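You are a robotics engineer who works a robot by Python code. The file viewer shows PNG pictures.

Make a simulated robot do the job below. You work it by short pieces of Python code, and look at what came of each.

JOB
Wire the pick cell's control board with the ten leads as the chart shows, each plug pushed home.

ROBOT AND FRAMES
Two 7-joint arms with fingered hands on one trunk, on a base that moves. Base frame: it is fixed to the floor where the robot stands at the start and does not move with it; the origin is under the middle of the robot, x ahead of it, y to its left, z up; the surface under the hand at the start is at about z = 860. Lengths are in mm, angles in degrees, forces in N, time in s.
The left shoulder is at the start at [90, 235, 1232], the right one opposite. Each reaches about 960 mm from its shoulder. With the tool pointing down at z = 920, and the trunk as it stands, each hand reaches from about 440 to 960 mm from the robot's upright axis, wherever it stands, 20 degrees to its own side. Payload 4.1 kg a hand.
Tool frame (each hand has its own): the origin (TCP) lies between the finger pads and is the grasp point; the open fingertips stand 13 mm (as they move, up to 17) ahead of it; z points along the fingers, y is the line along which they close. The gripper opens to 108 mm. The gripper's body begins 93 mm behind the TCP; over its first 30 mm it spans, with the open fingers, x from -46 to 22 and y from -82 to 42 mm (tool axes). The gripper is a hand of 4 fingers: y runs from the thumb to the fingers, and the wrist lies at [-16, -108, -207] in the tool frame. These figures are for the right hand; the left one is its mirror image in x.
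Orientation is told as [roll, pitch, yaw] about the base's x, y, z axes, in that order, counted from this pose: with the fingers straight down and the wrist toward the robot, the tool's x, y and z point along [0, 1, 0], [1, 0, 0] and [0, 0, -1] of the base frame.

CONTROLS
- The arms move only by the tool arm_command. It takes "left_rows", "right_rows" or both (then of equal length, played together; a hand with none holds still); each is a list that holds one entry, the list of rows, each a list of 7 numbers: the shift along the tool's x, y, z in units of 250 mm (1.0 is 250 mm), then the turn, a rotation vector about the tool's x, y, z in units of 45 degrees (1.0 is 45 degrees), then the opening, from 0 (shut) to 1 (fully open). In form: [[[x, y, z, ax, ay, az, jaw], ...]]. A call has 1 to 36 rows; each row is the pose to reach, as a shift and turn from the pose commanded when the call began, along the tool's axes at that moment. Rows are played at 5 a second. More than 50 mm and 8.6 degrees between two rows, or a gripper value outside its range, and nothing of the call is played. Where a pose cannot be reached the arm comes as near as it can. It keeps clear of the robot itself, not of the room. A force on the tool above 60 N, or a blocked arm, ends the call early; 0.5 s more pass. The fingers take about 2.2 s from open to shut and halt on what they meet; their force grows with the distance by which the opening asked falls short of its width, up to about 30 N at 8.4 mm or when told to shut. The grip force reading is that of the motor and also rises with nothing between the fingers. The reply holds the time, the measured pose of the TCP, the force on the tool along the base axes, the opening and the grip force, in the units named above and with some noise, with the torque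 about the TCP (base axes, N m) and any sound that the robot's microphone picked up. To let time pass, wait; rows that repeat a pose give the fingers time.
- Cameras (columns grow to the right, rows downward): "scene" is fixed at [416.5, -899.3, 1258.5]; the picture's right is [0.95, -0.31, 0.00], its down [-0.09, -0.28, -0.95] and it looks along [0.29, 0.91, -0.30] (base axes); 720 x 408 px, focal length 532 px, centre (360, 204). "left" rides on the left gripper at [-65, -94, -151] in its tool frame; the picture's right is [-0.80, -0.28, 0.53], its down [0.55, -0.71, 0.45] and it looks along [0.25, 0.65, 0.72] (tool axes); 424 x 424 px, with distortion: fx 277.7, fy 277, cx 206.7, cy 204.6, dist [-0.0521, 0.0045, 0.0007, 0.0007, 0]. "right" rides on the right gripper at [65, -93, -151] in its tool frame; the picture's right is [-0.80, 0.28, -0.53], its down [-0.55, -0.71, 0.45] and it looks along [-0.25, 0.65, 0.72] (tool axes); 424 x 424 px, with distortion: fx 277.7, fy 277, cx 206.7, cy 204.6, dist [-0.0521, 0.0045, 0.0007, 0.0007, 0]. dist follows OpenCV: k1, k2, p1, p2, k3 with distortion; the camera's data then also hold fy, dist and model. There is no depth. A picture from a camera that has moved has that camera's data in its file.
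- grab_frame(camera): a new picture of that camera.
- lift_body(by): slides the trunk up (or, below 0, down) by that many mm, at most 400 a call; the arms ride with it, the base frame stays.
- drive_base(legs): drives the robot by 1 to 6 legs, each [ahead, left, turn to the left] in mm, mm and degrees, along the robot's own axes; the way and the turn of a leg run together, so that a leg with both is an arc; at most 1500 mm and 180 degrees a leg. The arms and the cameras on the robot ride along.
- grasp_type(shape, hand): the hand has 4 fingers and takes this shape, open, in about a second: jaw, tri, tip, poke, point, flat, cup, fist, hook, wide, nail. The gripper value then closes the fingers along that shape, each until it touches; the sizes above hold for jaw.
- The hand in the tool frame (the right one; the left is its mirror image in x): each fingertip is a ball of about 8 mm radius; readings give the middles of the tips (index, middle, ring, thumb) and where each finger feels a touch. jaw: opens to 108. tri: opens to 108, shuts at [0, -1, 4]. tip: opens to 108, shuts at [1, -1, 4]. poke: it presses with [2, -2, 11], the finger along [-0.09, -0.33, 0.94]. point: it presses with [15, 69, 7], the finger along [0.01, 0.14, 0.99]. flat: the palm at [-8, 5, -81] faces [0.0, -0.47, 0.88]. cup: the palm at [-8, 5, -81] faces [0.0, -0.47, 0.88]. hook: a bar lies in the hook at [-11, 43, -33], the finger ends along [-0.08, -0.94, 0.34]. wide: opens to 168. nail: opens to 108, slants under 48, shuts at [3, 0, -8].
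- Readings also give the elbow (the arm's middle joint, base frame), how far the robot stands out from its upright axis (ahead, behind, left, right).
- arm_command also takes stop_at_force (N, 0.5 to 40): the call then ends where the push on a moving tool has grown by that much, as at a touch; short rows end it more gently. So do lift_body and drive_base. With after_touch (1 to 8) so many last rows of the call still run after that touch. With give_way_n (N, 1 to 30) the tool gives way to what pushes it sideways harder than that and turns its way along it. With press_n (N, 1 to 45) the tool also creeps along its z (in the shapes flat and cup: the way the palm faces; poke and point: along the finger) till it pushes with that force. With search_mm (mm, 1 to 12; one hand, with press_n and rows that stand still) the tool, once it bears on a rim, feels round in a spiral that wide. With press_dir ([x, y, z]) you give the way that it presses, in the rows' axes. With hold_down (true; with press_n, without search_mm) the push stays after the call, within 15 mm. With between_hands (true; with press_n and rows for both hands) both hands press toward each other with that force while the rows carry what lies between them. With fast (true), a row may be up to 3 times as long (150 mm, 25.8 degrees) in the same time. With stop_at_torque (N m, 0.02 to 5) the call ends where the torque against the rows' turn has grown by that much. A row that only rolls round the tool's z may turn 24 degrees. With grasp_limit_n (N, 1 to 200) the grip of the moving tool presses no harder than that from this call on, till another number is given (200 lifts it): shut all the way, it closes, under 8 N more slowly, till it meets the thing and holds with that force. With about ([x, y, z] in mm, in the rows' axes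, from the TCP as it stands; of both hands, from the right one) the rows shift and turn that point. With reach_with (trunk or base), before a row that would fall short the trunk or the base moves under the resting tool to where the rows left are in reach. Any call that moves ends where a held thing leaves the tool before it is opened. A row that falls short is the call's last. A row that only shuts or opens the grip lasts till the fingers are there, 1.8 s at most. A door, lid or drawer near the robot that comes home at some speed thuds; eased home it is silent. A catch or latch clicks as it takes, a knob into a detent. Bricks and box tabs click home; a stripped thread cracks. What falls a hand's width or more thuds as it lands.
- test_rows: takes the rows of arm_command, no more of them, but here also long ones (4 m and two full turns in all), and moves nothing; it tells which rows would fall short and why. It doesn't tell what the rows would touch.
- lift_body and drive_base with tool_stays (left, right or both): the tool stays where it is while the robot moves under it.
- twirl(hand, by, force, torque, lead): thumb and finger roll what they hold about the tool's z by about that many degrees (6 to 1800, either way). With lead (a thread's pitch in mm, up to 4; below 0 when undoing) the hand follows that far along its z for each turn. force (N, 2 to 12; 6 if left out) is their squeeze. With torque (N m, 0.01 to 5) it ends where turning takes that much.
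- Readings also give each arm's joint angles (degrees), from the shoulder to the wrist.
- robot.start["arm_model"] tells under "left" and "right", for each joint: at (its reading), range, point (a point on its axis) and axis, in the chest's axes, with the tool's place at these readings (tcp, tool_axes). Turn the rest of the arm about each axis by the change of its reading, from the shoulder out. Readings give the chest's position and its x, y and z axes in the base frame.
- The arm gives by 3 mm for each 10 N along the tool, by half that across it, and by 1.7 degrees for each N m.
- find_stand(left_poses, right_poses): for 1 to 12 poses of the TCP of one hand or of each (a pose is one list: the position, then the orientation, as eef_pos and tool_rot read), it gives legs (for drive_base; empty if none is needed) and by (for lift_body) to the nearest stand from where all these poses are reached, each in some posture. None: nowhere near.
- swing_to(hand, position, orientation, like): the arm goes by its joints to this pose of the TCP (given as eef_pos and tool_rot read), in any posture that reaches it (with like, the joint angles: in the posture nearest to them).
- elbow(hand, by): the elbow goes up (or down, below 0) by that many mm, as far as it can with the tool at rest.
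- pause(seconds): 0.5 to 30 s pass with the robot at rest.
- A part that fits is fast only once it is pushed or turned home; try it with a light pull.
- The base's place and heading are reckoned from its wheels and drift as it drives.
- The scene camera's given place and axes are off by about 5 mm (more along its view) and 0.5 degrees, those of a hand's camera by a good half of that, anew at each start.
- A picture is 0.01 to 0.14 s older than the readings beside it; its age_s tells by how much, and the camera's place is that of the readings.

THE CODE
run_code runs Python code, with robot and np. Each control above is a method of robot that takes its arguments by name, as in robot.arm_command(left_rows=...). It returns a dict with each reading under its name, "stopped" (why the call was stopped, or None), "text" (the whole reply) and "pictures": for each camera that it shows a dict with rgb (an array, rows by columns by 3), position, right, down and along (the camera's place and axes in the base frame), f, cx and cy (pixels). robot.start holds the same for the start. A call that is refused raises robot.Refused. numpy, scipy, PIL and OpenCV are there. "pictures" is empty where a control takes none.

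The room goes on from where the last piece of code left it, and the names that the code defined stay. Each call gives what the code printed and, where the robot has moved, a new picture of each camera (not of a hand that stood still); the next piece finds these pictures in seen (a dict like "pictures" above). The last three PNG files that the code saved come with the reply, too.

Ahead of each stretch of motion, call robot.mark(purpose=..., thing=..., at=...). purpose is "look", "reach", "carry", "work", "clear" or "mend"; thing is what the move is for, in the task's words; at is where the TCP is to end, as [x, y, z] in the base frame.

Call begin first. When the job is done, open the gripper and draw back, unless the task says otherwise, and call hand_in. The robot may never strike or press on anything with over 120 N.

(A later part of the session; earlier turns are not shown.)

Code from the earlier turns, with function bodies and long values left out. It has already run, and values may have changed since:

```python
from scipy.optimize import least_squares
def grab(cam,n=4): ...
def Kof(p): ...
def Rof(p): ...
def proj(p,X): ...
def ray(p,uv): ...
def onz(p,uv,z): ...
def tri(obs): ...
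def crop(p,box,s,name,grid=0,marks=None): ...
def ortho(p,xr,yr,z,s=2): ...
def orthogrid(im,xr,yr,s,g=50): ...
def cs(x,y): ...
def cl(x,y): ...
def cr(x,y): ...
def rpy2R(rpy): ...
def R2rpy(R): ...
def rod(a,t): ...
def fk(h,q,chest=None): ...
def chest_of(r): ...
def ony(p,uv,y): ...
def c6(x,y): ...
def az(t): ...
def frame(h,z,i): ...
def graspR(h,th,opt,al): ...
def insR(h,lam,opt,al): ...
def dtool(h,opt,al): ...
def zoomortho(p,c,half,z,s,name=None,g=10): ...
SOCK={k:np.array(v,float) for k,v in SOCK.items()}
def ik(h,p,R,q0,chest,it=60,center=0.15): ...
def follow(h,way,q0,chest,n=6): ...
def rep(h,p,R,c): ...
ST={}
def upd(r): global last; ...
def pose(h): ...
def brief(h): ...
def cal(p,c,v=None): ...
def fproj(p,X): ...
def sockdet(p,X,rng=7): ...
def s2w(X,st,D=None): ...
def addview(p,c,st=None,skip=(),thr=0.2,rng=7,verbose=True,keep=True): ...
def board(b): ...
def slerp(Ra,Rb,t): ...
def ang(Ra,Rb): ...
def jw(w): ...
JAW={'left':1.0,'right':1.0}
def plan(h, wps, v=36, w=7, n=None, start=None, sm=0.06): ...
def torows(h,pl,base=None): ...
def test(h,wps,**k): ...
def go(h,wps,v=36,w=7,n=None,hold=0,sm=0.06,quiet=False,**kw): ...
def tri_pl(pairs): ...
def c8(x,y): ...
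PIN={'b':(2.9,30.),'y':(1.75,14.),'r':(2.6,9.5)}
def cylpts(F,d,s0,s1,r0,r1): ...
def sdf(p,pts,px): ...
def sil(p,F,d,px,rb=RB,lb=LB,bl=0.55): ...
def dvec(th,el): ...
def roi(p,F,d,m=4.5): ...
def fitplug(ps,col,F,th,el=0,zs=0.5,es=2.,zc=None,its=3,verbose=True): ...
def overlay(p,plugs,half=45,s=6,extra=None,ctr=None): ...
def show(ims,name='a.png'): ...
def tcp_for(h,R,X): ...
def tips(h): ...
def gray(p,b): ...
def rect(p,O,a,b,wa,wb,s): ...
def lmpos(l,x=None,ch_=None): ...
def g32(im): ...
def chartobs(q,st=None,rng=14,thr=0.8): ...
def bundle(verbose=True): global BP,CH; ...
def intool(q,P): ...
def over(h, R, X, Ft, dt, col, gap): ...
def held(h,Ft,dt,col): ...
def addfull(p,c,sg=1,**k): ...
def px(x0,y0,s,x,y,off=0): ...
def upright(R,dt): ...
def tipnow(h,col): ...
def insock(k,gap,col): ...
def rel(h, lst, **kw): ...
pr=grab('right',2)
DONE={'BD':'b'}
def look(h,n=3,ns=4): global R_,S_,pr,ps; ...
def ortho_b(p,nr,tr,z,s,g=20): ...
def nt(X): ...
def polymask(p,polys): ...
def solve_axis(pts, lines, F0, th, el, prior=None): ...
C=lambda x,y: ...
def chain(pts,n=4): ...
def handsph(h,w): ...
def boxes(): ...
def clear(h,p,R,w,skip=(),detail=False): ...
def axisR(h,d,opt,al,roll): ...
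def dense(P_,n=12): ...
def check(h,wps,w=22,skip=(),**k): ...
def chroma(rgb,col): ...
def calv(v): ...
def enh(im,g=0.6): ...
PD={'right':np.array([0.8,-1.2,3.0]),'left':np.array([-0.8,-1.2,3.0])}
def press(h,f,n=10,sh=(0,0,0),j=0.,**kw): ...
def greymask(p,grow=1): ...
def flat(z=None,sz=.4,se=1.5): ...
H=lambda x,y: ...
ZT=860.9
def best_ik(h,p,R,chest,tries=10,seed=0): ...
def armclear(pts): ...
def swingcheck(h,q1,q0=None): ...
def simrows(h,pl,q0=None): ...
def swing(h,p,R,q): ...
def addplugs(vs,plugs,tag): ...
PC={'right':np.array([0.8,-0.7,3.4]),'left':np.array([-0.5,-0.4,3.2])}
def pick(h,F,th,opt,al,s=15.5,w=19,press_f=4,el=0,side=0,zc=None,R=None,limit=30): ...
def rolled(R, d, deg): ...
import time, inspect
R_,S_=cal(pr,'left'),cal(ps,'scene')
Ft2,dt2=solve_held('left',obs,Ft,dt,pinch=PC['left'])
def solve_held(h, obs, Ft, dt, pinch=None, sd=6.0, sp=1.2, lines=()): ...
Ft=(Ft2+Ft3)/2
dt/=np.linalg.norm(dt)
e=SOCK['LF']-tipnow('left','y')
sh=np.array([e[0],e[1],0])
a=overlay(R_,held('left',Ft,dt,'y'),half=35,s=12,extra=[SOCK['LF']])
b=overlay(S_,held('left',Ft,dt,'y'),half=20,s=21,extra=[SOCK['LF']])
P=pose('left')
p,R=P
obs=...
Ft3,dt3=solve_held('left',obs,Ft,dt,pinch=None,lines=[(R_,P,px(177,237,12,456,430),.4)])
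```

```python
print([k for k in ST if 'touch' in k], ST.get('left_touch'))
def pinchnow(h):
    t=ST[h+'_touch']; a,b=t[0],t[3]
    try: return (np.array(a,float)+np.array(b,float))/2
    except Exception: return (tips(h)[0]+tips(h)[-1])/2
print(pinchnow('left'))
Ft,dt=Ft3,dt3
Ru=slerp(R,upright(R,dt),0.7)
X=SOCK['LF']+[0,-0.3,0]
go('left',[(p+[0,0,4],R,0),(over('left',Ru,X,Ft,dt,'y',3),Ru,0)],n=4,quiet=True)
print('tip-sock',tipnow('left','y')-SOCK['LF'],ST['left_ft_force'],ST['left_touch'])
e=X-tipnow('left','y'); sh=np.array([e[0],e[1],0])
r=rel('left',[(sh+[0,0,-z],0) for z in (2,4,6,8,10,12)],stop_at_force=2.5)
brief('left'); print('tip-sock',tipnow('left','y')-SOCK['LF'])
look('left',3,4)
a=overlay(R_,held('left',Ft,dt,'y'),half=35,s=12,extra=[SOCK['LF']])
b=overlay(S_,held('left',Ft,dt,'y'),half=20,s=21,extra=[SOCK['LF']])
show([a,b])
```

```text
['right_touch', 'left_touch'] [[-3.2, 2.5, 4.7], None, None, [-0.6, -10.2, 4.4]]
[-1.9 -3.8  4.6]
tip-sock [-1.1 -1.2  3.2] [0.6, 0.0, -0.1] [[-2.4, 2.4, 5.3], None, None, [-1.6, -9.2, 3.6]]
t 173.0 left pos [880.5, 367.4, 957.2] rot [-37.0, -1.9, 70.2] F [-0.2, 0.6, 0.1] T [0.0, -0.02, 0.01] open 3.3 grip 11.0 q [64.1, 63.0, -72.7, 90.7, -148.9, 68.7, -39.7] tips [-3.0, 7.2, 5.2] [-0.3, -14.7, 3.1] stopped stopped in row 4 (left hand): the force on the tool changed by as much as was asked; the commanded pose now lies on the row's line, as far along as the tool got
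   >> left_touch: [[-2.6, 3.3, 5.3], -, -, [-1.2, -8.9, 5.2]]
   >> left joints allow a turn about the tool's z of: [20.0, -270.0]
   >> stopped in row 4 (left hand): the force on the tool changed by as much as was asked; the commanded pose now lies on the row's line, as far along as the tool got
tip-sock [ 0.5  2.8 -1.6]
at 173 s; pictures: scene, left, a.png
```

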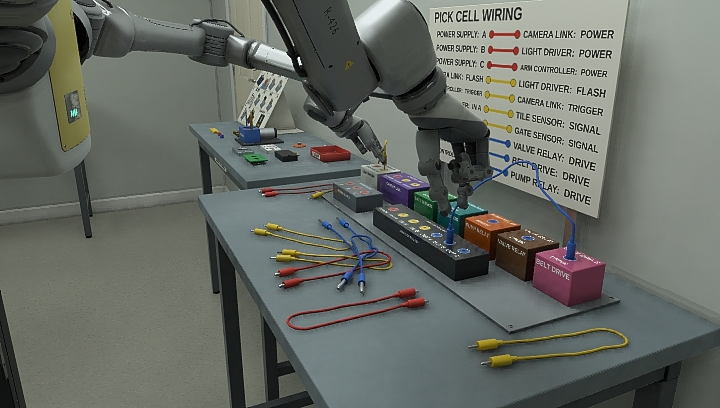

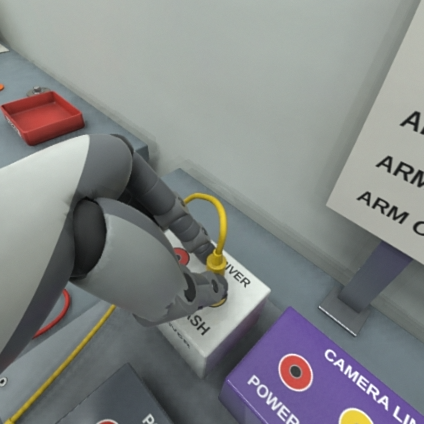

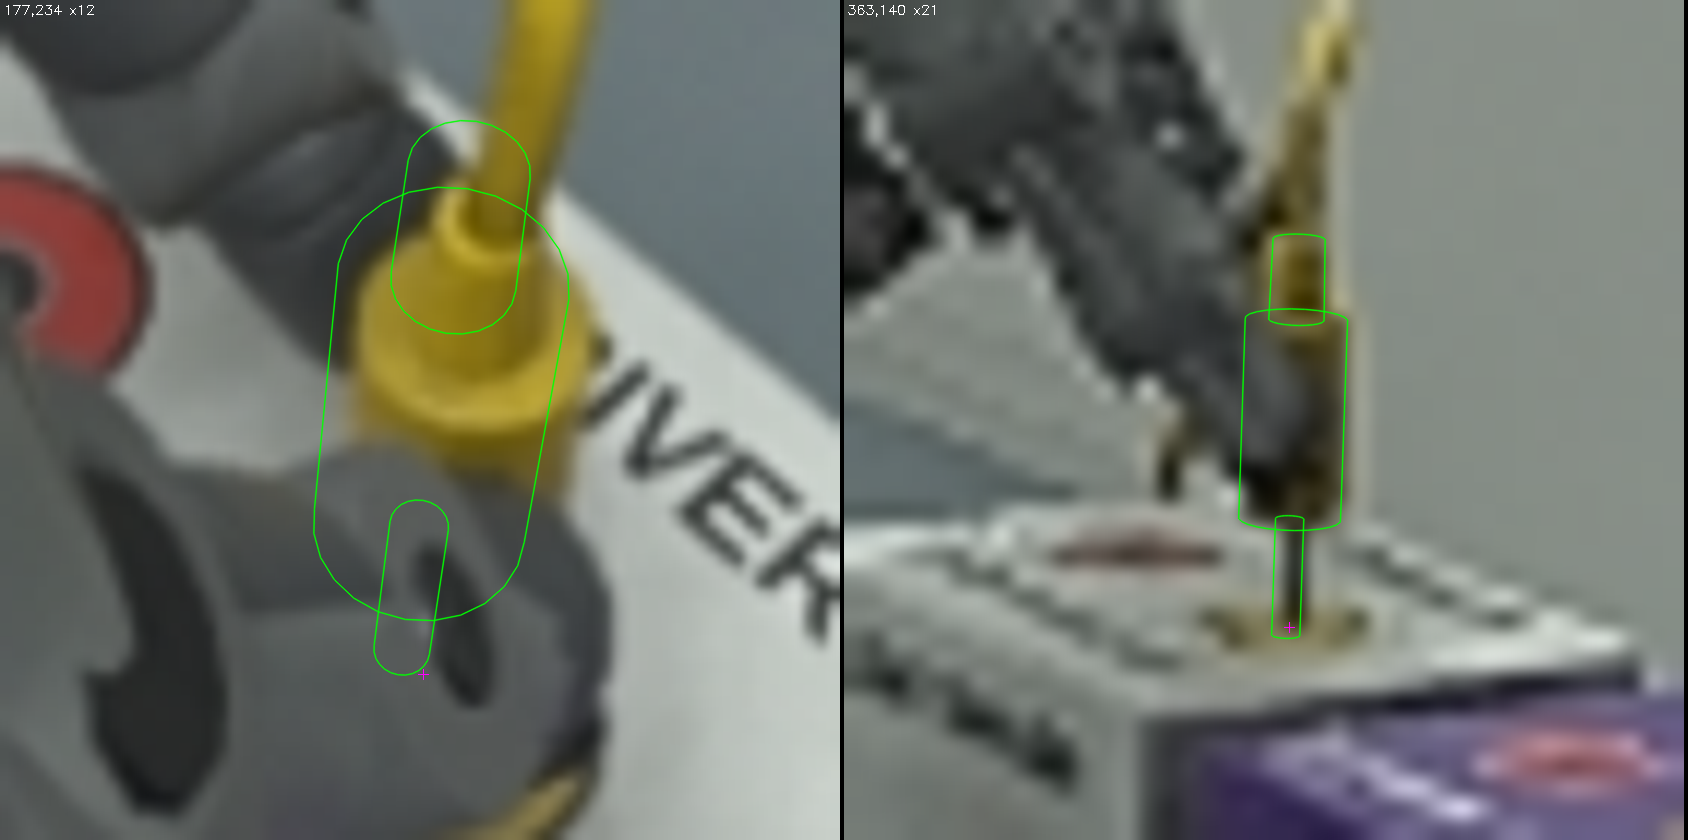

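```python
P=pose('left'); p,R=P
obs=[(R_,P,-25,px(177,234,12,477,331),.4),(R_,P,-35,px(177,234,12,490,222),.6),
     (S_,P,14.7,px(363,140,21,1294,625,844),.3),(S_,P,0,px(363,140,21,1295,520,844),.5),(S_,P,-25,px(363,140,21,1303,325,844),.6)]
for pin in (None,pinchnow('left')):
    Ft3,dt3=solve_held('left',obs,Ft,dt,pinch=pin,sp=0.8,lines=[(R_,P,px(177,234,12,467,460),.4)])
    print('tip',p+R@(Ft3+dt3*14.7)-SOCK['LF'],'dir',100*R@dt3)
    c=pinchnow('left'); v=c-Ft3; print('touch mid',c,'s',v@dt3,'perp',v-(v@dt3)*dt3)
print(last['text'])
```

```text
F [ 5.4 -8.1 15.4] d [59.  -2.8 80.7] dang [ 1.9 -0.8] sd [0.4 1.1 0.8 0.9 1.9] res [ 0.4 -0.   0.   0.   0.3  0.8  0.1 -0.6 -0.6 -0.8 -0.4  0.3 -0.1 -0.3 -0.7 -0.1]
tip [ 0.4 -1.2 -0.1] dir [   1.6   -0.  -100. ]
touch mid [-1.9 -2.8  5.2] s -12.630776269990228 perp [0.1 4.9 0.1]
F [ 5.8 -5.1 17.1] d [58.3  4.1 81.1] dang [ 2.4 -4.7] sd [0.4 0.8 0.6 0.8 1.5] res [ 0.3 -1.4  0.4  0.8  1.4  1.4  0.6  0.  -0.2  0.  -1.8  0.4 -0.8 -0.2 -0.1  0.2  2.9 -0.8 -2. ]
tip [ 2.6  2.4 -1.6] dir [  4.6   6.2 -99.7]
touch mid [-1.9 -2.8  5.2] s -14.017162110459873 perp [ 0.5  2.8 -0.5]
t: 173.0
left_eef_pos: [880.5, 367.4, 957.2]
left_tool_rot: [-37.0, -1.9, 70.2]
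left_ft_force: [-0.2, 0.6, 0.1]
left_torque: [0.0, -0.02, 0.01]
left_opening: 3.3
left_finger_force: 11.0
left_shape: tip
left_fingertips: [[-3.0, 7.2, 5.2], [8.8, -2.4, -63.5], [28.1, -3.8, -70.6], [-0.3, -14.7, 3.1]]
left_touch: [[-2.6, 3.3, 5.3], -, -, [-1.2, -8.9, 5.2]]
left_joint angles: [64.1, 63.0, -72.7, 90.7, -148.9, 68.7, -39.7]
left_elbow: [476.8, 515.8, 1240.8]
right_eef_pos: [738.0, -300.6, 1049.7]
right_tool_rot: [-9.8, 0.2, 24.9]
right_ft_force: [0.1, 0.6, 0.8]
right_torque: [0.0, -0.03, 0.0]
right_opening: 22.8
right_finger_force: 0.1
right_shape: tip
right_fingertips: [[-0.3, 18.7, 4.5], [-8.9, -3.7, -50.8], [-26.8, -6.9, -59.9], [-1.0, -19.0, 3.1]]
right_joint angles: [101.3, 81.5, -122.2, 127.0, 41.1, -36.8, 66.0]
right_elbow: [407.2, -542.8, 1410.7]
left joints allow a turn about the tool's z of: [20.0, -270.0]
trunk travel left (down, up): [-774.0, 166.0]
robot x, y, heading: [124.1, 2.0, 0.3]
stands out: [775.0, 289.0, 587.0, 629.0]
chest position: [131.5, -0.4, 1266.9]
chest axes: [[1.0, 0.002, -0.004], [-0.002, 1.0, 0.0001], [0.004, -0.0001, 1.0]]
stopped in row 4 (left hand): the force on the tool changed by as much as was asked; the commanded pose now lies on the row's line, as far along as the tool got
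at 173 s; pictures: none, as the robot has not moved
```

```python
lp=last['pictures']; print(lp.keys())
np.set_printoptions(precision=3,suppress=True)
for q in ([lp['left']] if 'left' in lp else [])+[seen['left'],pr]+[robot.grab_frame(camera='left')['pictures']['left'] for _ in range(4)]:
    print(np.array(q['position']),np.array(q['right']),np.array(q['along']))
np.set_printoptions(precision=1,suppress=True)
```

```text
dict_keys([])
[ 808.7  284.9 1115.7] [ 0.804 -0.593  0.046] [ 0.448  0.553 -0.702]
[ 808.7  284.9 1115.7] [ 0.804 -0.593  0.047] [ 0.448  0.553 -0.702]
[ 808.7  284.9 1115.7] [ 0.804 -0.593  0.046] [ 0.448  0.553 -0.702]
[ 808.7  284.9 1115.7] [ 0.804 -0.593  0.046] [ 0.448  0.553 -0.702]
[ 808.7  284.9 1115.7] [ 0.804 -0.593  0.046] [ 0.448  0.553 -0.702]
[ 808.7  284.9 1115.7] [ 0.804 -0.593  0.046] [ 0.448  0.553 -0.702]
at 173 s; pictures: none, as the robot has not moved
```

```python
np.set_printoptions(precision=3,suppress=True)
def camrel(pic,p,R):
    U,_,Vt=np.linalg.svd(Rof(pic)); Rc=U@Vt   # rows: right, down, along (world)
    return R.T@(np.array(pic['position'])-p), Rc@R
st=robot.start; L=[]
Mx=np.diag([-1,1,1.])
for h in ('left','right'):
    t,Rc=camrel(st['pictures'][h],np.array(st[h+'_eef_pos']),rpy2R(st[h+'_tool_rot'])); print(h,t,Rc.ravel()); L.append((h,t,Rc))
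t,Rc=camrel(grab('right',1),*pose('right')); print('right now',t,Rc.ravel()); L.append(('right',t,Rc))
t,Rc=camrel(pr,*pose('left')); print('left now',t,Rc.ravel())
np.set_printoptions(precision=1,suppress=True)
```

```text
left [ -66.864  -95.264 -151.117] [-0.797 -0.281  0.535  0.549 -0.706  0.447  0.252  0.65   0.717]
right [  65.9    -94.763 -150.435] [-0.797  0.283 -0.533 -0.55  -0.705  0.447 -0.25   0.65   0.718]
right now [  66.023  -94.522 -150.809] [-0.797  0.282 -0.535 -0.55  -0.705  0.447 -0.251  0.65   0.717]
left now [ -65.736  -96.633 -153.051] [-0.798 -0.284  0.531  0.549 -0.706  0.447  0.248  0.649  0.719]
at 173 s; pictures: none, as the robot has not moved
```

```python
CREL={'left':(L[0][1],L[0][2]),'right':((L[1][1]+L[2][1])/2,L[2][2])}
def picpose(pic,h):
    pic=pic.get('raw',pic); U,_,Vt=np.linalg.svd(Rof(pic)); Rc=U@Vt; t,Rt=CREL[h]
    R=Rc.T@Rt; return np.array(pic['position'])-R@t,R
P=picpose(pr,'left'); p,R=P; print(p,R2rpy(R))
obs=[(o[0],P)+o[2:] for o in obs]
for pin in (None,pinchnow('left')):
    Ft3,dt3=solve_held('left',obs,Ft,dt,pinch=pin,sp=0.8,lines=[(R_,P,px(177,234,12,467,460),.4)])
    print('tip',p+R@(Ft3+dt3*14.7)-SOCK['LF'],'dir',100*R@dt3)
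    c=pinchnow('left'); v=c-Ft3; print('touch mid',c,'s',v@dt3,'perp',v-(v@dt3)*dt3)
```

```text
[878.7 366.3 958. ] [-37.2  -1.8  70. ]
F [ 5.  -6.5 16.8] d [59.2 -2.9 80.5] dang [ 1.8 -0.7] sd [0.4 1.1 0.7 0.9 1.9] res [ 0.3  0.   0.  -0.   0.3  0.8  0.1 -0.6 -0.6 -0.8 -0.4  0.3 -0.1 -0.3 -0.4  0.1]
tip [ 0.4 -1.3 -0.1] dir [   1.5   -0.2 -100. ]
touch mid [-1.9 -2.8  5.2] s -13.478923915810212 perp [ 1.1  3.3 -0.7]
F [ 5.3 -4.6 17.8] d [59.1  1.4 80.7] dang [ 1.9 -3.2] sd [0.4 0.8 0.6 0.8 1.6] res [ 0.2 -0.8  0.2  0.5  0.7  1.2  0.3 -0.2 -0.4 -0.4 -1.5  0.3 -0.5 -0.3 -0.1  0.3  2.1 -2.  -1.5]
tip [ 1.6  1.  -1. ] dir [  3.1   3.8 -99.9]
touch mid [-1.9 -2.8  5.2] s -14.326171963316696 perp [ 1.3  2.  -1. ]
at 173 s; pictures: none, as the robot has not moved
```

```python
Ft=np.array([5.1,-5.5,17.3]); dt=np.array([.591,-.007,.806]); dt/=np.linalg.norm(dt)
def tipP(h,col,pic=None):
    p,R=picpose(grab(h,1) if pic is None else pic,h); return p+R@(Ft+dt*PIN[col][1])
def heldP(h,pic,col):
    p,R=picpose(pic,h); return [(p+R@Ft,R@dt,col)]
def view(h,k,col,n=3):
    look(h,n,4)
    a=overlay(R_,heldP(h,pr,col),half=35,s=12,extra=[SOCK[k]])
    b=overlay(S_,heldP(h,pr,col),half=20,s=21,extra=[SOCK[k]])
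    show([a,b]); print('tip-sock',tipP(h,col,pr)-SOCK[k])
r=press('left',4,n=3,search_mm=3)
view('left','LF','y')
```

```text
t 176.2 left pos [879.3, 364.2, 952.3] rot [-37.1, -1.9, 70.0] F [-0.6, 0.0, -0.1] T [-0.03, 0.03, 0.01] open 3.3 grip 17.8 q [63.6, 62.7, -72.8, 90.7, -149.4, 68.6, -39.2] tips [-0.9, 6.0, 3.8] [-0.3, -14.7, 3.1] stopped stopped in row 3 (left hand): it sank and bears again, or is held from two sides; the commanded pose is now the measured one
   >> left_touch: [[-2.0, 2.0, 4.8], -, -, [-1.8, -10.3, 4.9]]
   >> left joints allow a turn about the tool's z of: [20.0, -270.0]
   >> the left tool went since the first touch: [-1.2, -0.7, -5.9]
   >> stopped in row 3 (left hand): it sank and bears again, or is held from two sides; the commanded pose is now the measured one
moved [-1.2 -3.2 -4.9]
tip-sock [ 1.2 -0.1 -6.1]
at 176 s; pictures: scene, left, a.png
```

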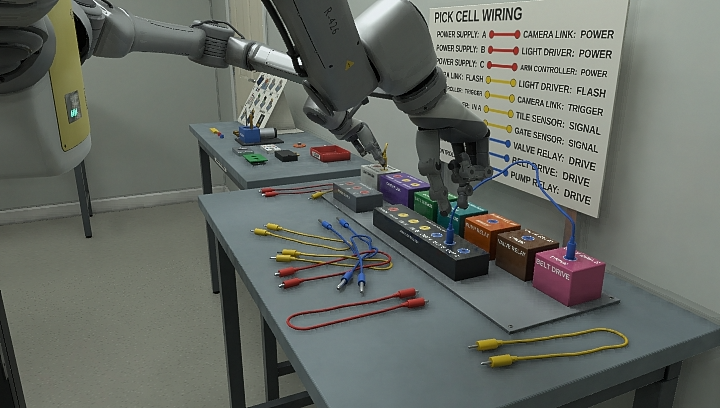

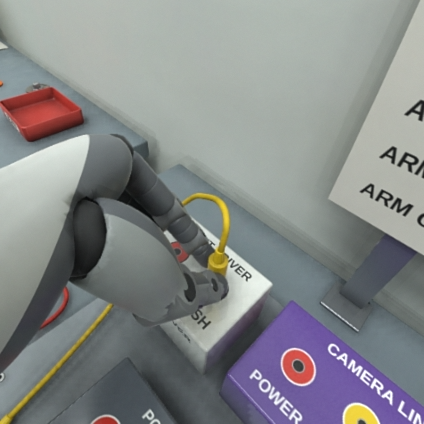

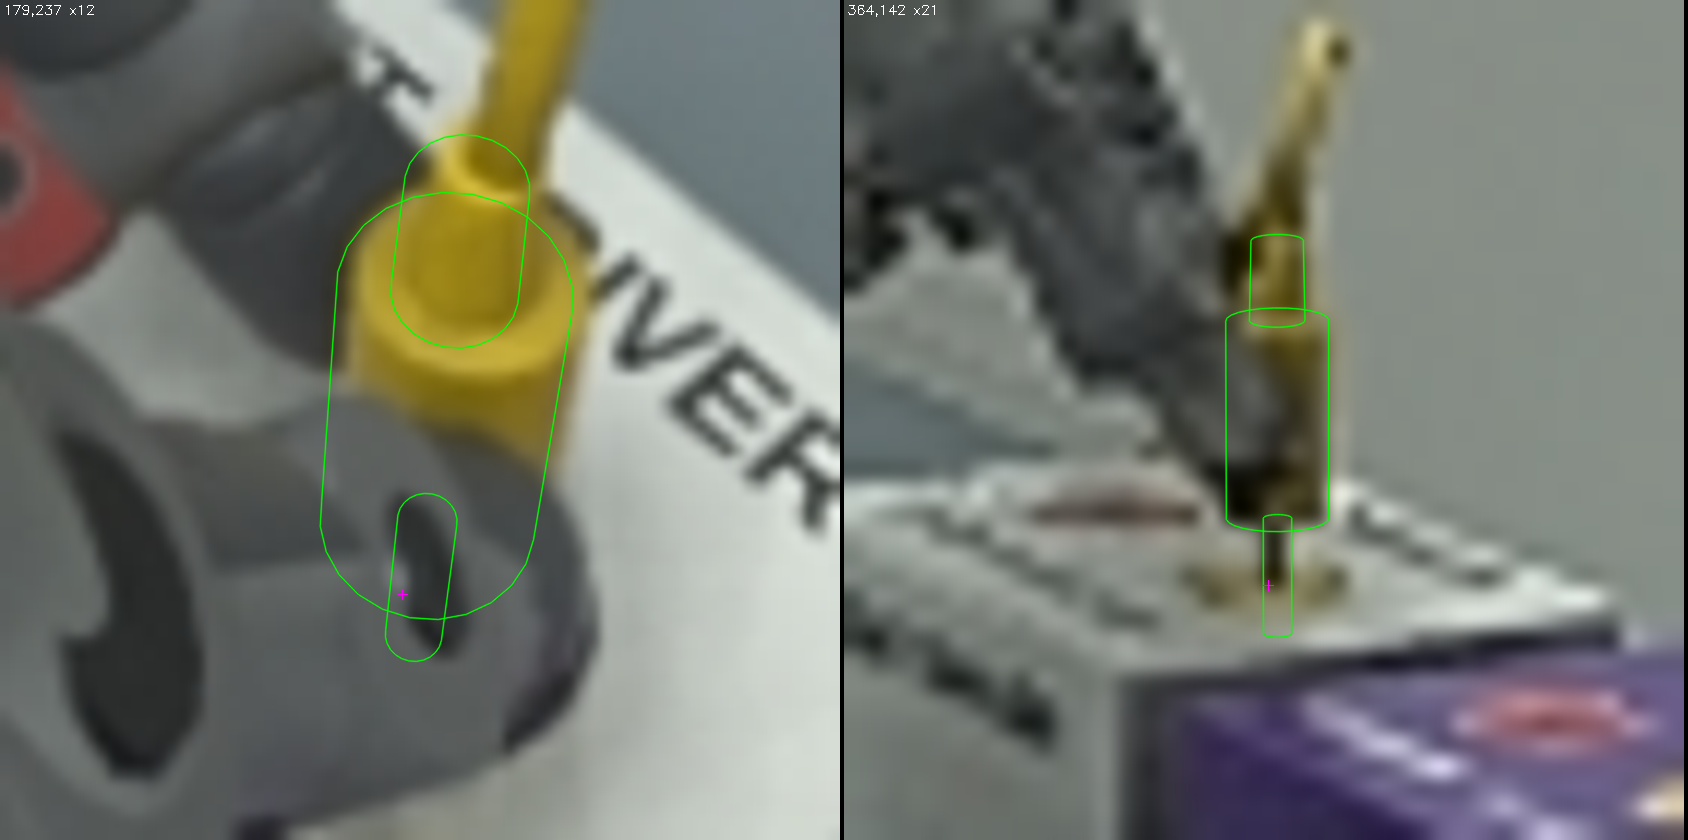

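```python
r=press('left',14,n=7,grasp_limit_n=30)
view('left','LF','y')
```

```text
t 178.1 left pos [875.1, 367.4, 941.6] rot [-37.1, -1.8, 70.3] F [-13.7, 2.5, 11.7] T [-0.1, -0.04, -0.11] open 1.4 grip 30.5 q [62.5, 62.2, -73.1, 90.2, -150.5, 67.8, -38.4] tips [-2.7, 0.5, 1.8] [-0.6, -6.7, 0.9] stopped None
   >> left joints allow a turn about the tool's z of: [20.0, -270.0]
moved [ -4.2   3.2 -10.7]
tip-sock [ -4.7   1.2 -17.3]
at 178 s; pictures: scene, left, a.png
```

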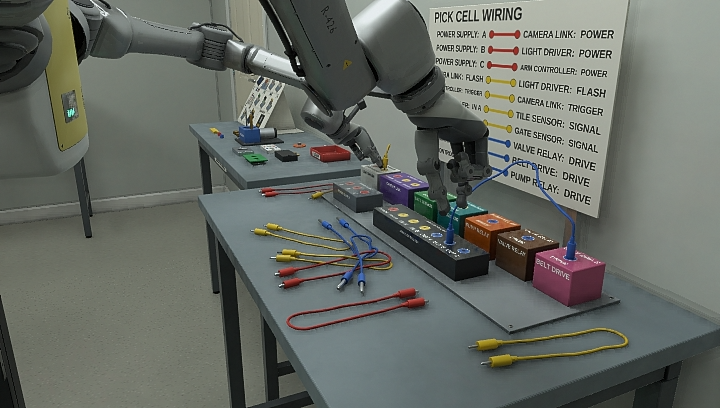

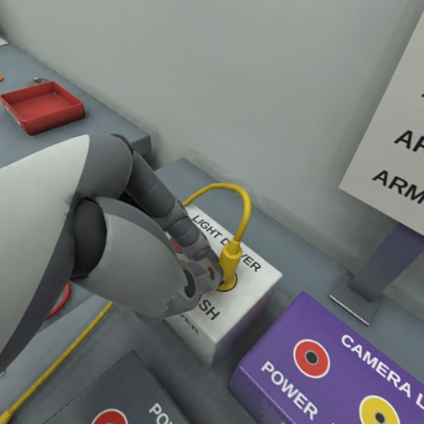

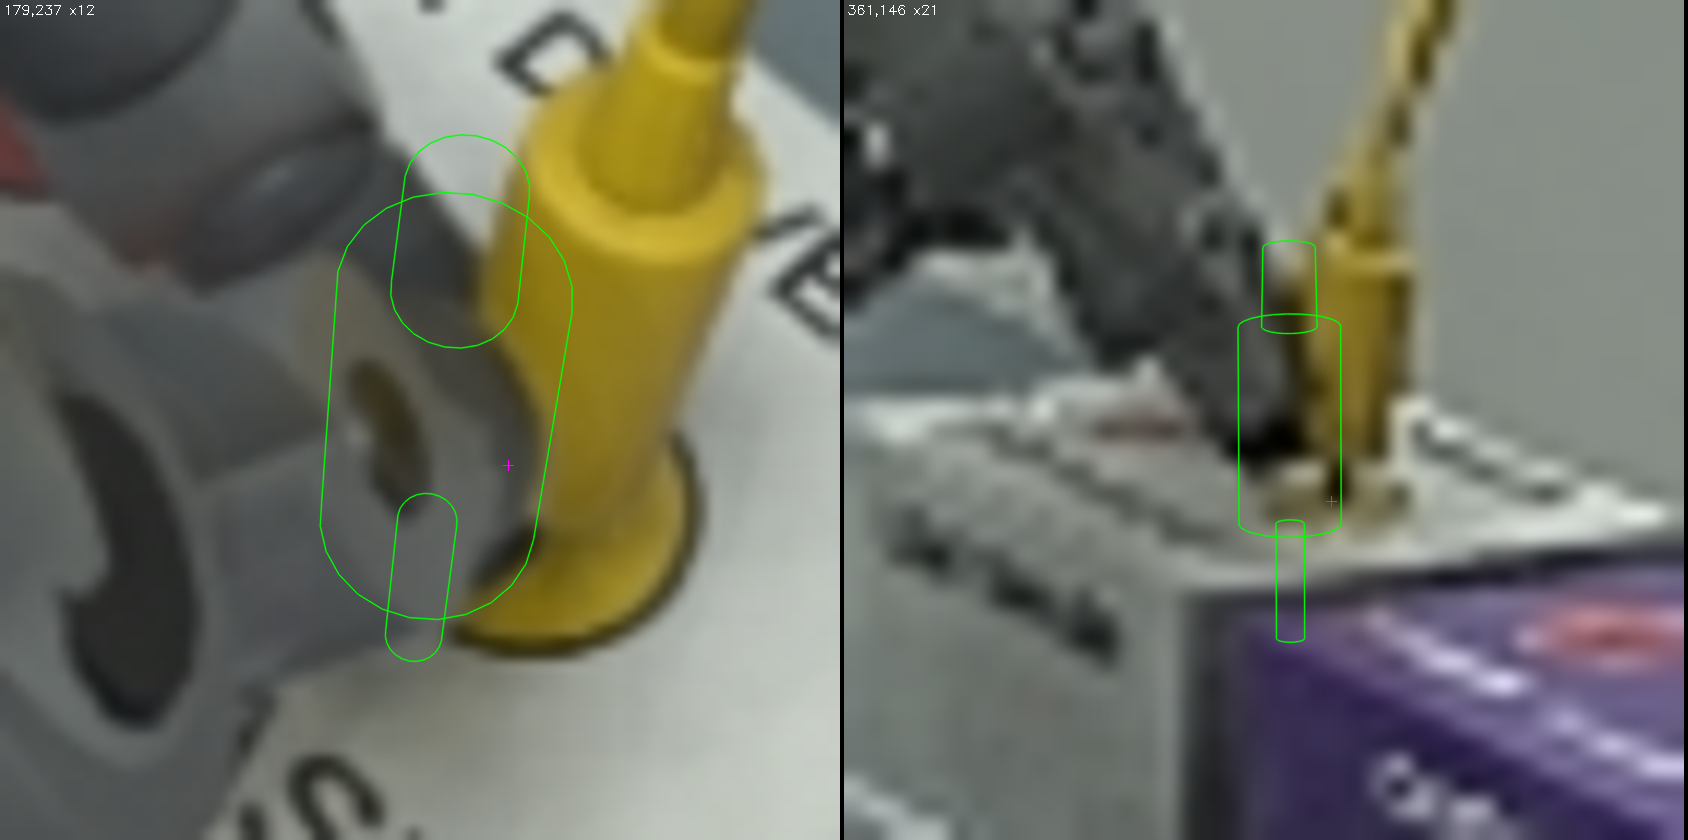

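```python
robot.mark(purpose='mend',thing='yellow plug in LIGHT DRIVER: FLASH',at=[874,367,962])
r=rel('left',[([-6,1,4],jw(6)),([-9,2,12],jw(14)),([-9,2,22],jw(18)),([-9,2,26],jw(18))])
brief('left')
look('left',3,4)
a=overlay(R_,insock('LF',5,'y'),half=35,s=12,extra=[SOCK['LF']])
b=overlay(S_,insock('LF',5,'y'),half=20,s=21,extra=[SOCK['LF']])
show([a,b]); print(picpose(pr,'left')[0])
```

```text
t 179.5 left pos [871.3, 367.0, 960.4] rot [-37.0, -1.8, 70.2] F [-0.6, 0.2, 0.9] T [0.01, 0.02, -0.01] open 18.9 grip 0.1 q [63.7, 64.3, -72.5, 93.3, -148.9, 69.7, -39.0] tips [-0.2, 15.9, 4.2] [1.9, -18.2, 2.4] stopped None
   >> left joints allow a turn about the tool's z of: [20.0, -270.0]
[870.5 368.6 962.7]
at 179 s; pictures: scene, left, a.png
```

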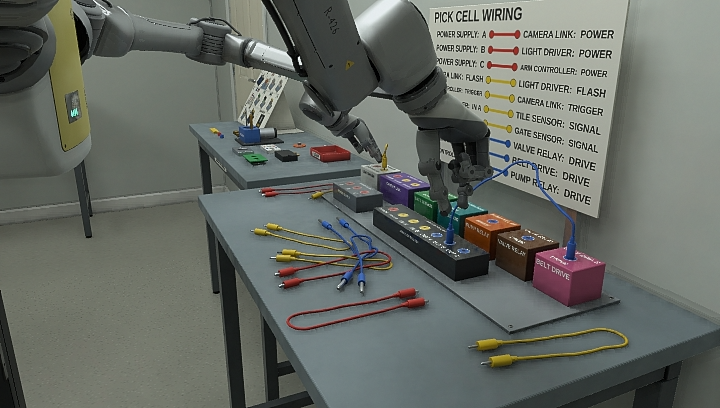

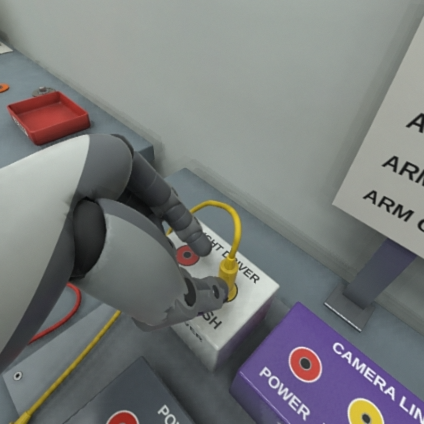

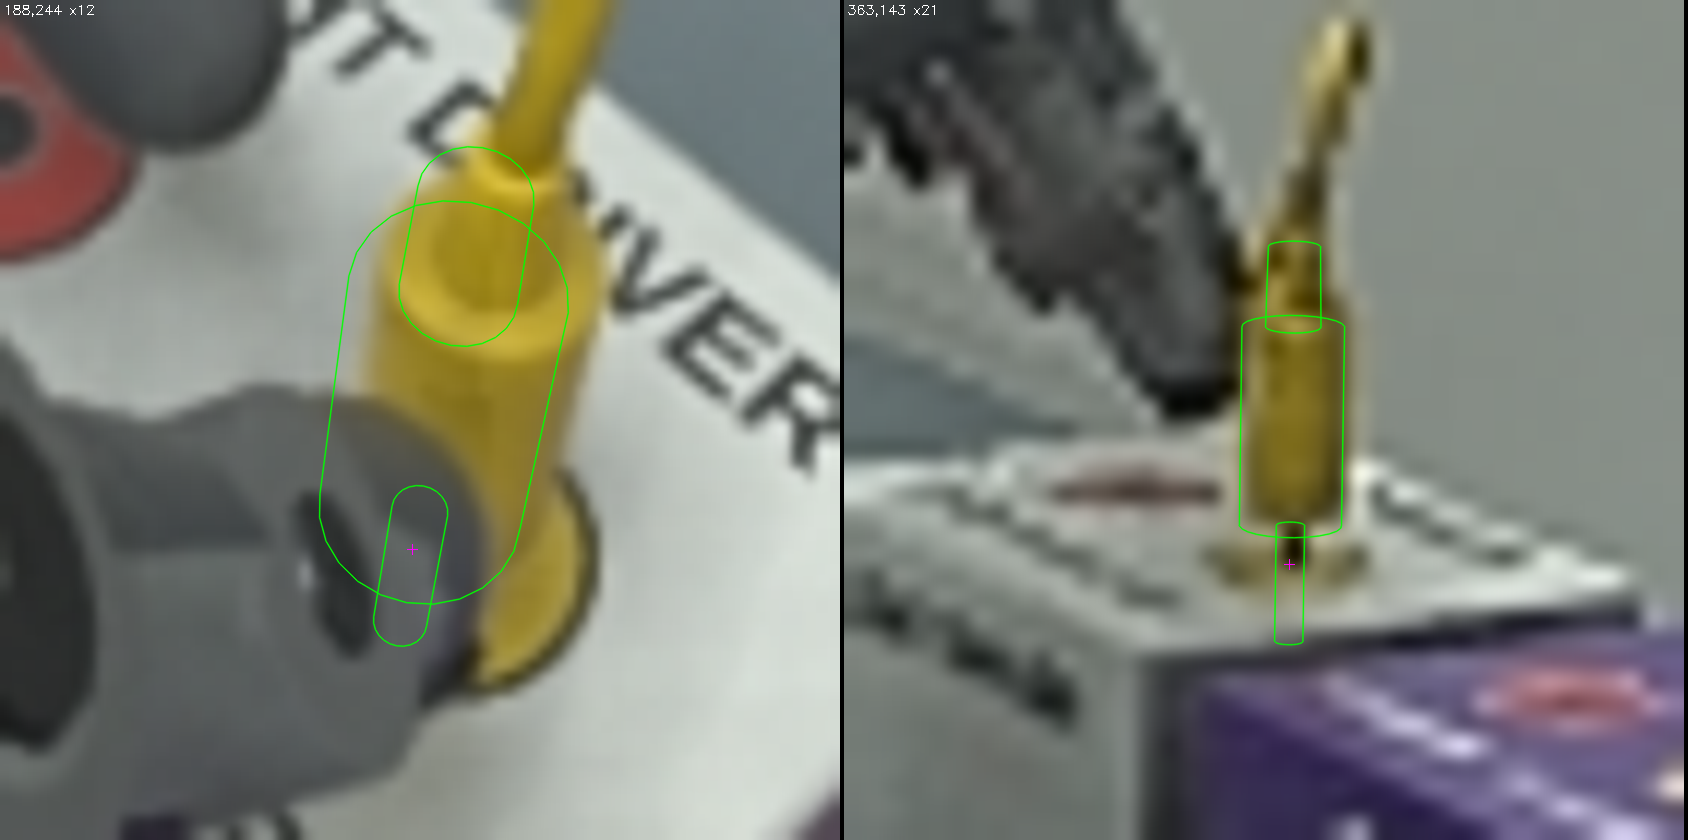

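```python
F_,th_,el_=solve_axis([(R_,-25,px(188,244,12,497,262),.4),(R_,-35,px(188,244,12,518,160),.6),(S_,-25,px(363,143,21,1297,318,844),.6),(S_,0,px(363,143,21,1293,520,844),.5)],[],SOCK['LF']+[0,0,5],0,-88,prior=lambda F,d:np.cross(SOCK['LF']-F,d)/0.5)
d_=dvec(th_,el_); X=F_-32*d_; print(X,100*d_)
p,R=picpose(pr,'left'); T=X-R@PD['left']; print(T-p)
robot.mark(purpose='work',thing='yellow plug into LIGHT DRIVER: FLASH',at=[float(a) for a in T-[0,0,6]])
s_=T-p
r=rel('left',[(s_*0.35+[0,0,1],jw(18)),(s_*0.8,jw(17)),(s_,jw(15)),(s_,jw(15))]); brief('left')
look('left',3,3); p,R=picpose(pr,'left'); print('PD-X',p+R@PD['left']-X)
show([overlay(R_,[(F_,d_,'y')],half=35,s=12,extra=[X]),overlay(S_,[(F_,d_,'y')],half=20,s=21,extra=[X])])
```

```text
F [882.9 359.8 933. ] th,el [ -1.2 -94.2] sd [ 0.4  0.4  1.  15.5  1.3] res [-0.8  0.3  0.6 -0.3  1.2 -0.1  0.1 -0.4 -0.1 -0.2  0. ]
[885.2 359.7 964.9] [ -7.3   0.2 -99.7]
[12.8 -7.   4.2]
t 180.6 left pos [883.0, 361.0, 965.3] rot [-37.0, -1.8, 70.2] F [-0.3, 0.1, -0.1] T [-0.03, -0.02, 0.0] open 14.6 grip 0.1 q [64.7, 62.7, -72.2, 90.8, -148.3, 69.6, -40.2] tips [-0.6, 14.9, 3.8] [-0.1, -15.8, 3.0] stopped None
   >> left joints allow a turn about the tool's z of: [20.0, -270.0]
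PD-X [-1.2  0.3 -1.4]
at 181 s; pictures: scene, left, a.png
```

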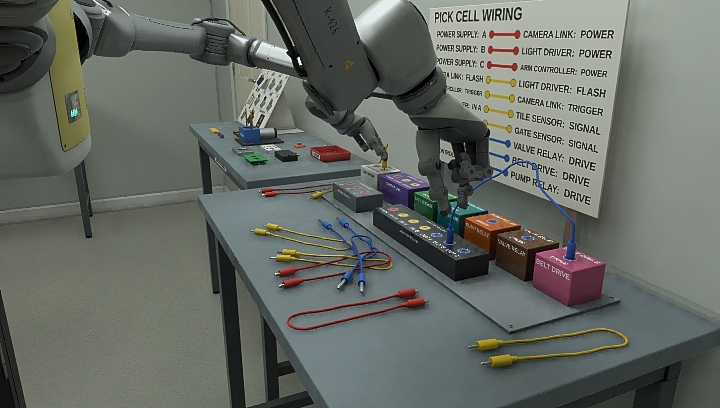

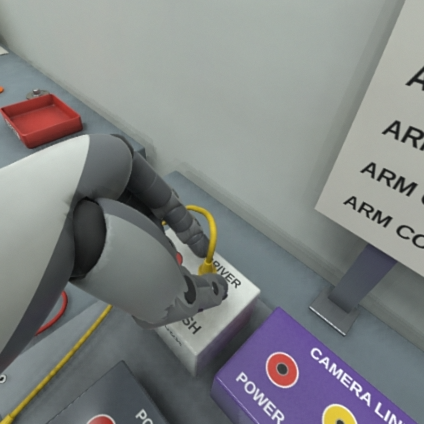

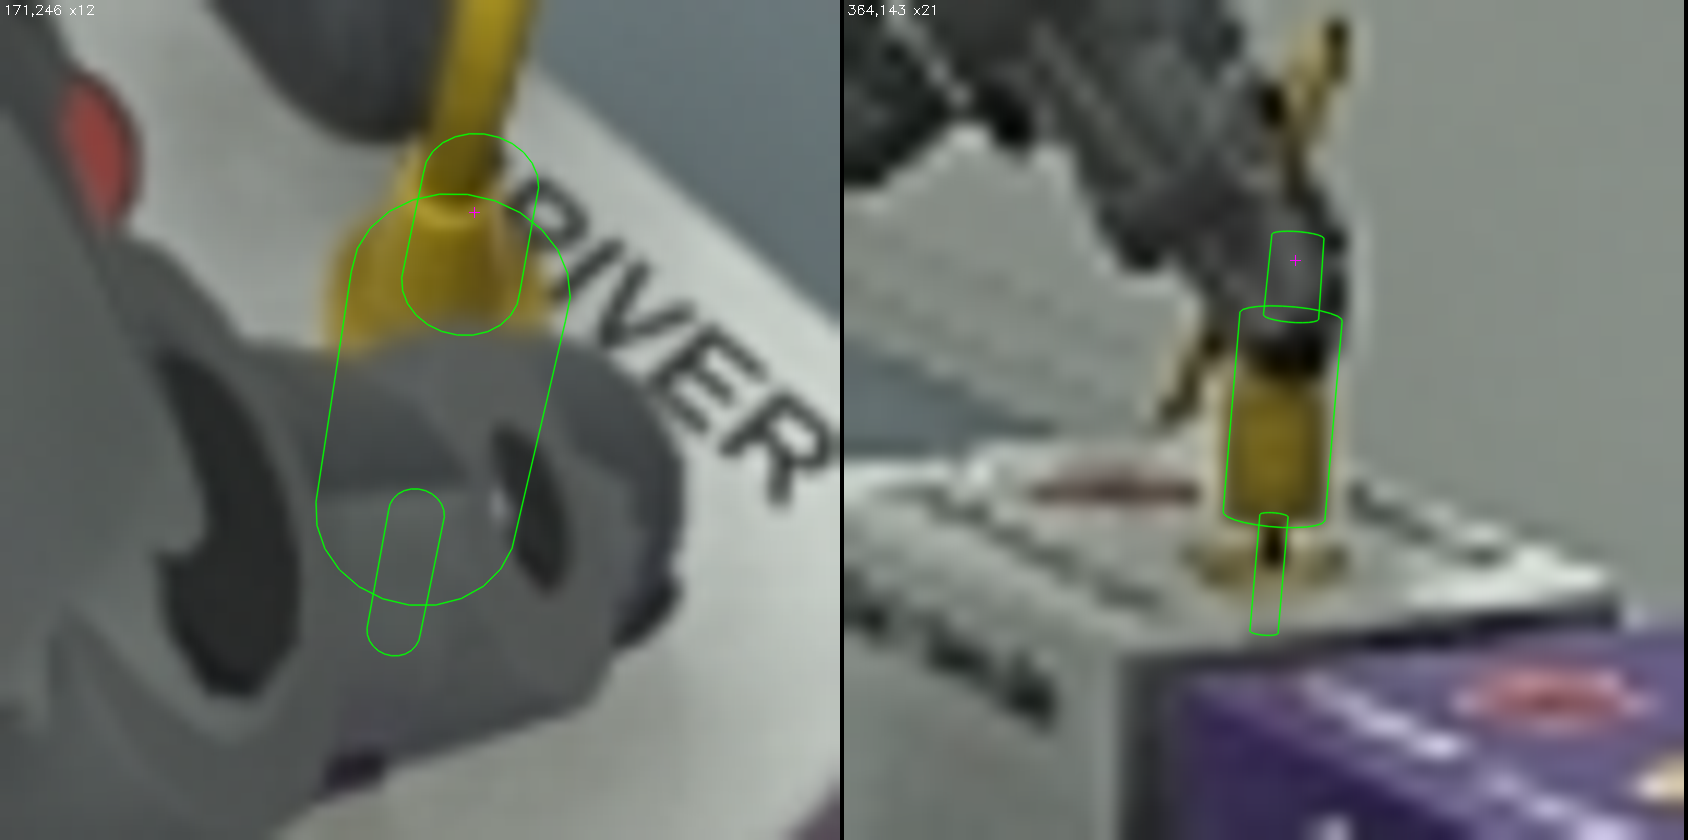

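```python
r=press('left',14,n=8,grasp_limit_n=16); JAW['left']=0
look('left',3,4)
show([overlay(R_,insock('LF',0,'y'),half=35,s=12,extra=[SOCK['LF']]),overlay(S_,insock('LF',0,'y'),half=20,s=21,extra=[SOCK['LF']])])
p,R=picpose(pr,'left'); print(p+R@PD['left']-SOCK['LF'])
```

```text
t 183.9 left pos [882.6, 360.2, 957.9] rot [-37.6, -1.9, 70.1] F [-1.5, -1.9, 14.7] T [-0.07, -0.01, 0.0] open 3.7 grip 15.4 q [63.9, 61.9, -72.3, 90.0, -149.5, 68.8, -39.5] tips [-2.3, 7.9, 4.1] [-0.6, -8.9, 2.7] stopped None
   >> left_touch: [[-0.3, 4.7, 5.0], -, -, [0.8, -5.3, 5.4]]
   >> left joints allow a turn about the tool's z of: [20.0, -270.0]
   >> heard: snap
moved [-0.4 -0.8 -7.4]
[ 1.5 -2.  28.9]
at 184 s; pictures: scene, left, a.png
```

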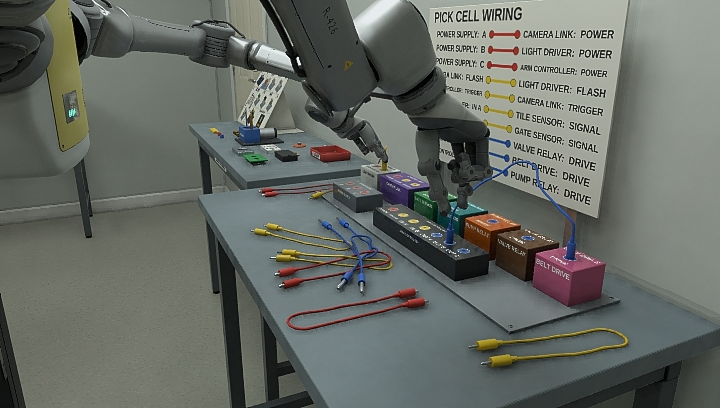

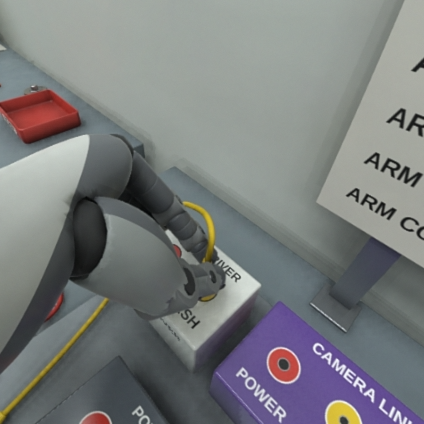

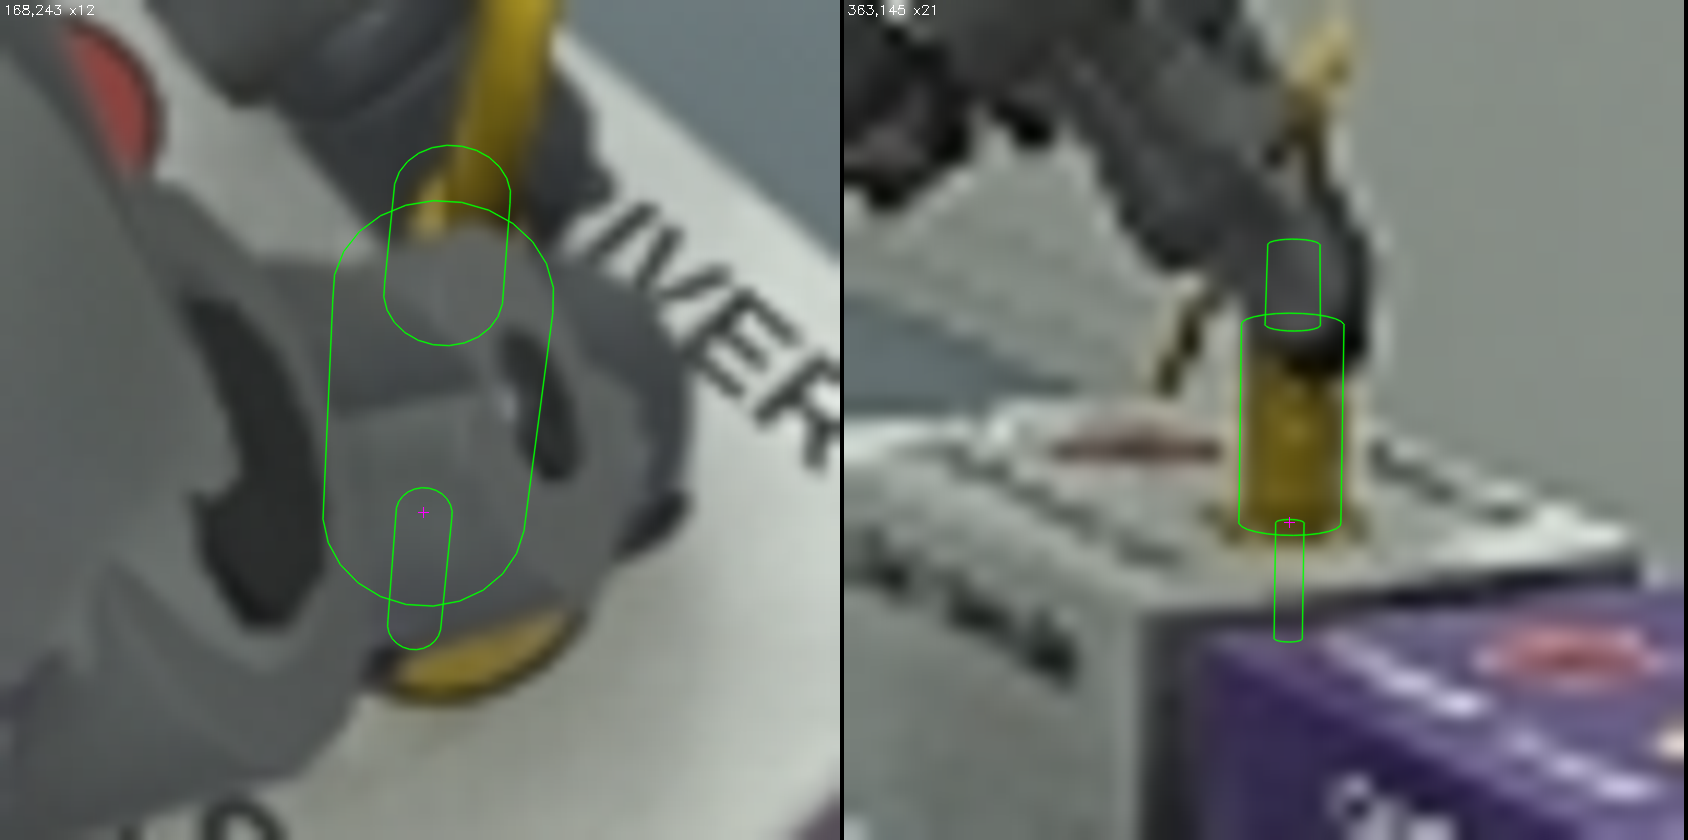

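```python
DONE.add('LF')
S6=cal(grab('scene',8),'scene')
show([enh(crop(S6,(250,170,350,215),16,'c.png',grid=10))])
print(onz(S6,np.array([316,196.]),ZT+6.5))
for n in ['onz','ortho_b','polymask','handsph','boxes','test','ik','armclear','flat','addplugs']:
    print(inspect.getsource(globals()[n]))
```

```text
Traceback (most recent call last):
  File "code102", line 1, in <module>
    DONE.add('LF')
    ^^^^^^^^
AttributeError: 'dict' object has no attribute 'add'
at 184 s; pictures: none, as the robot has not moved
```

```python
print(DONE)
DONE['LF']=list(DONE.values())[0]
S6=cal(grab('scene',8),'scene')
show([enh(crop(S6,(250,170,350,215),16,'c.png',grid=10))])
print(onz(S6,np.array([316,196.]),ZT+6.5))
```

```text
{'BD': 'b', 'AOB': 'b'}
[[704.3 372.3 867.4]]
at 184 s; pictures: c.png, a.png
```

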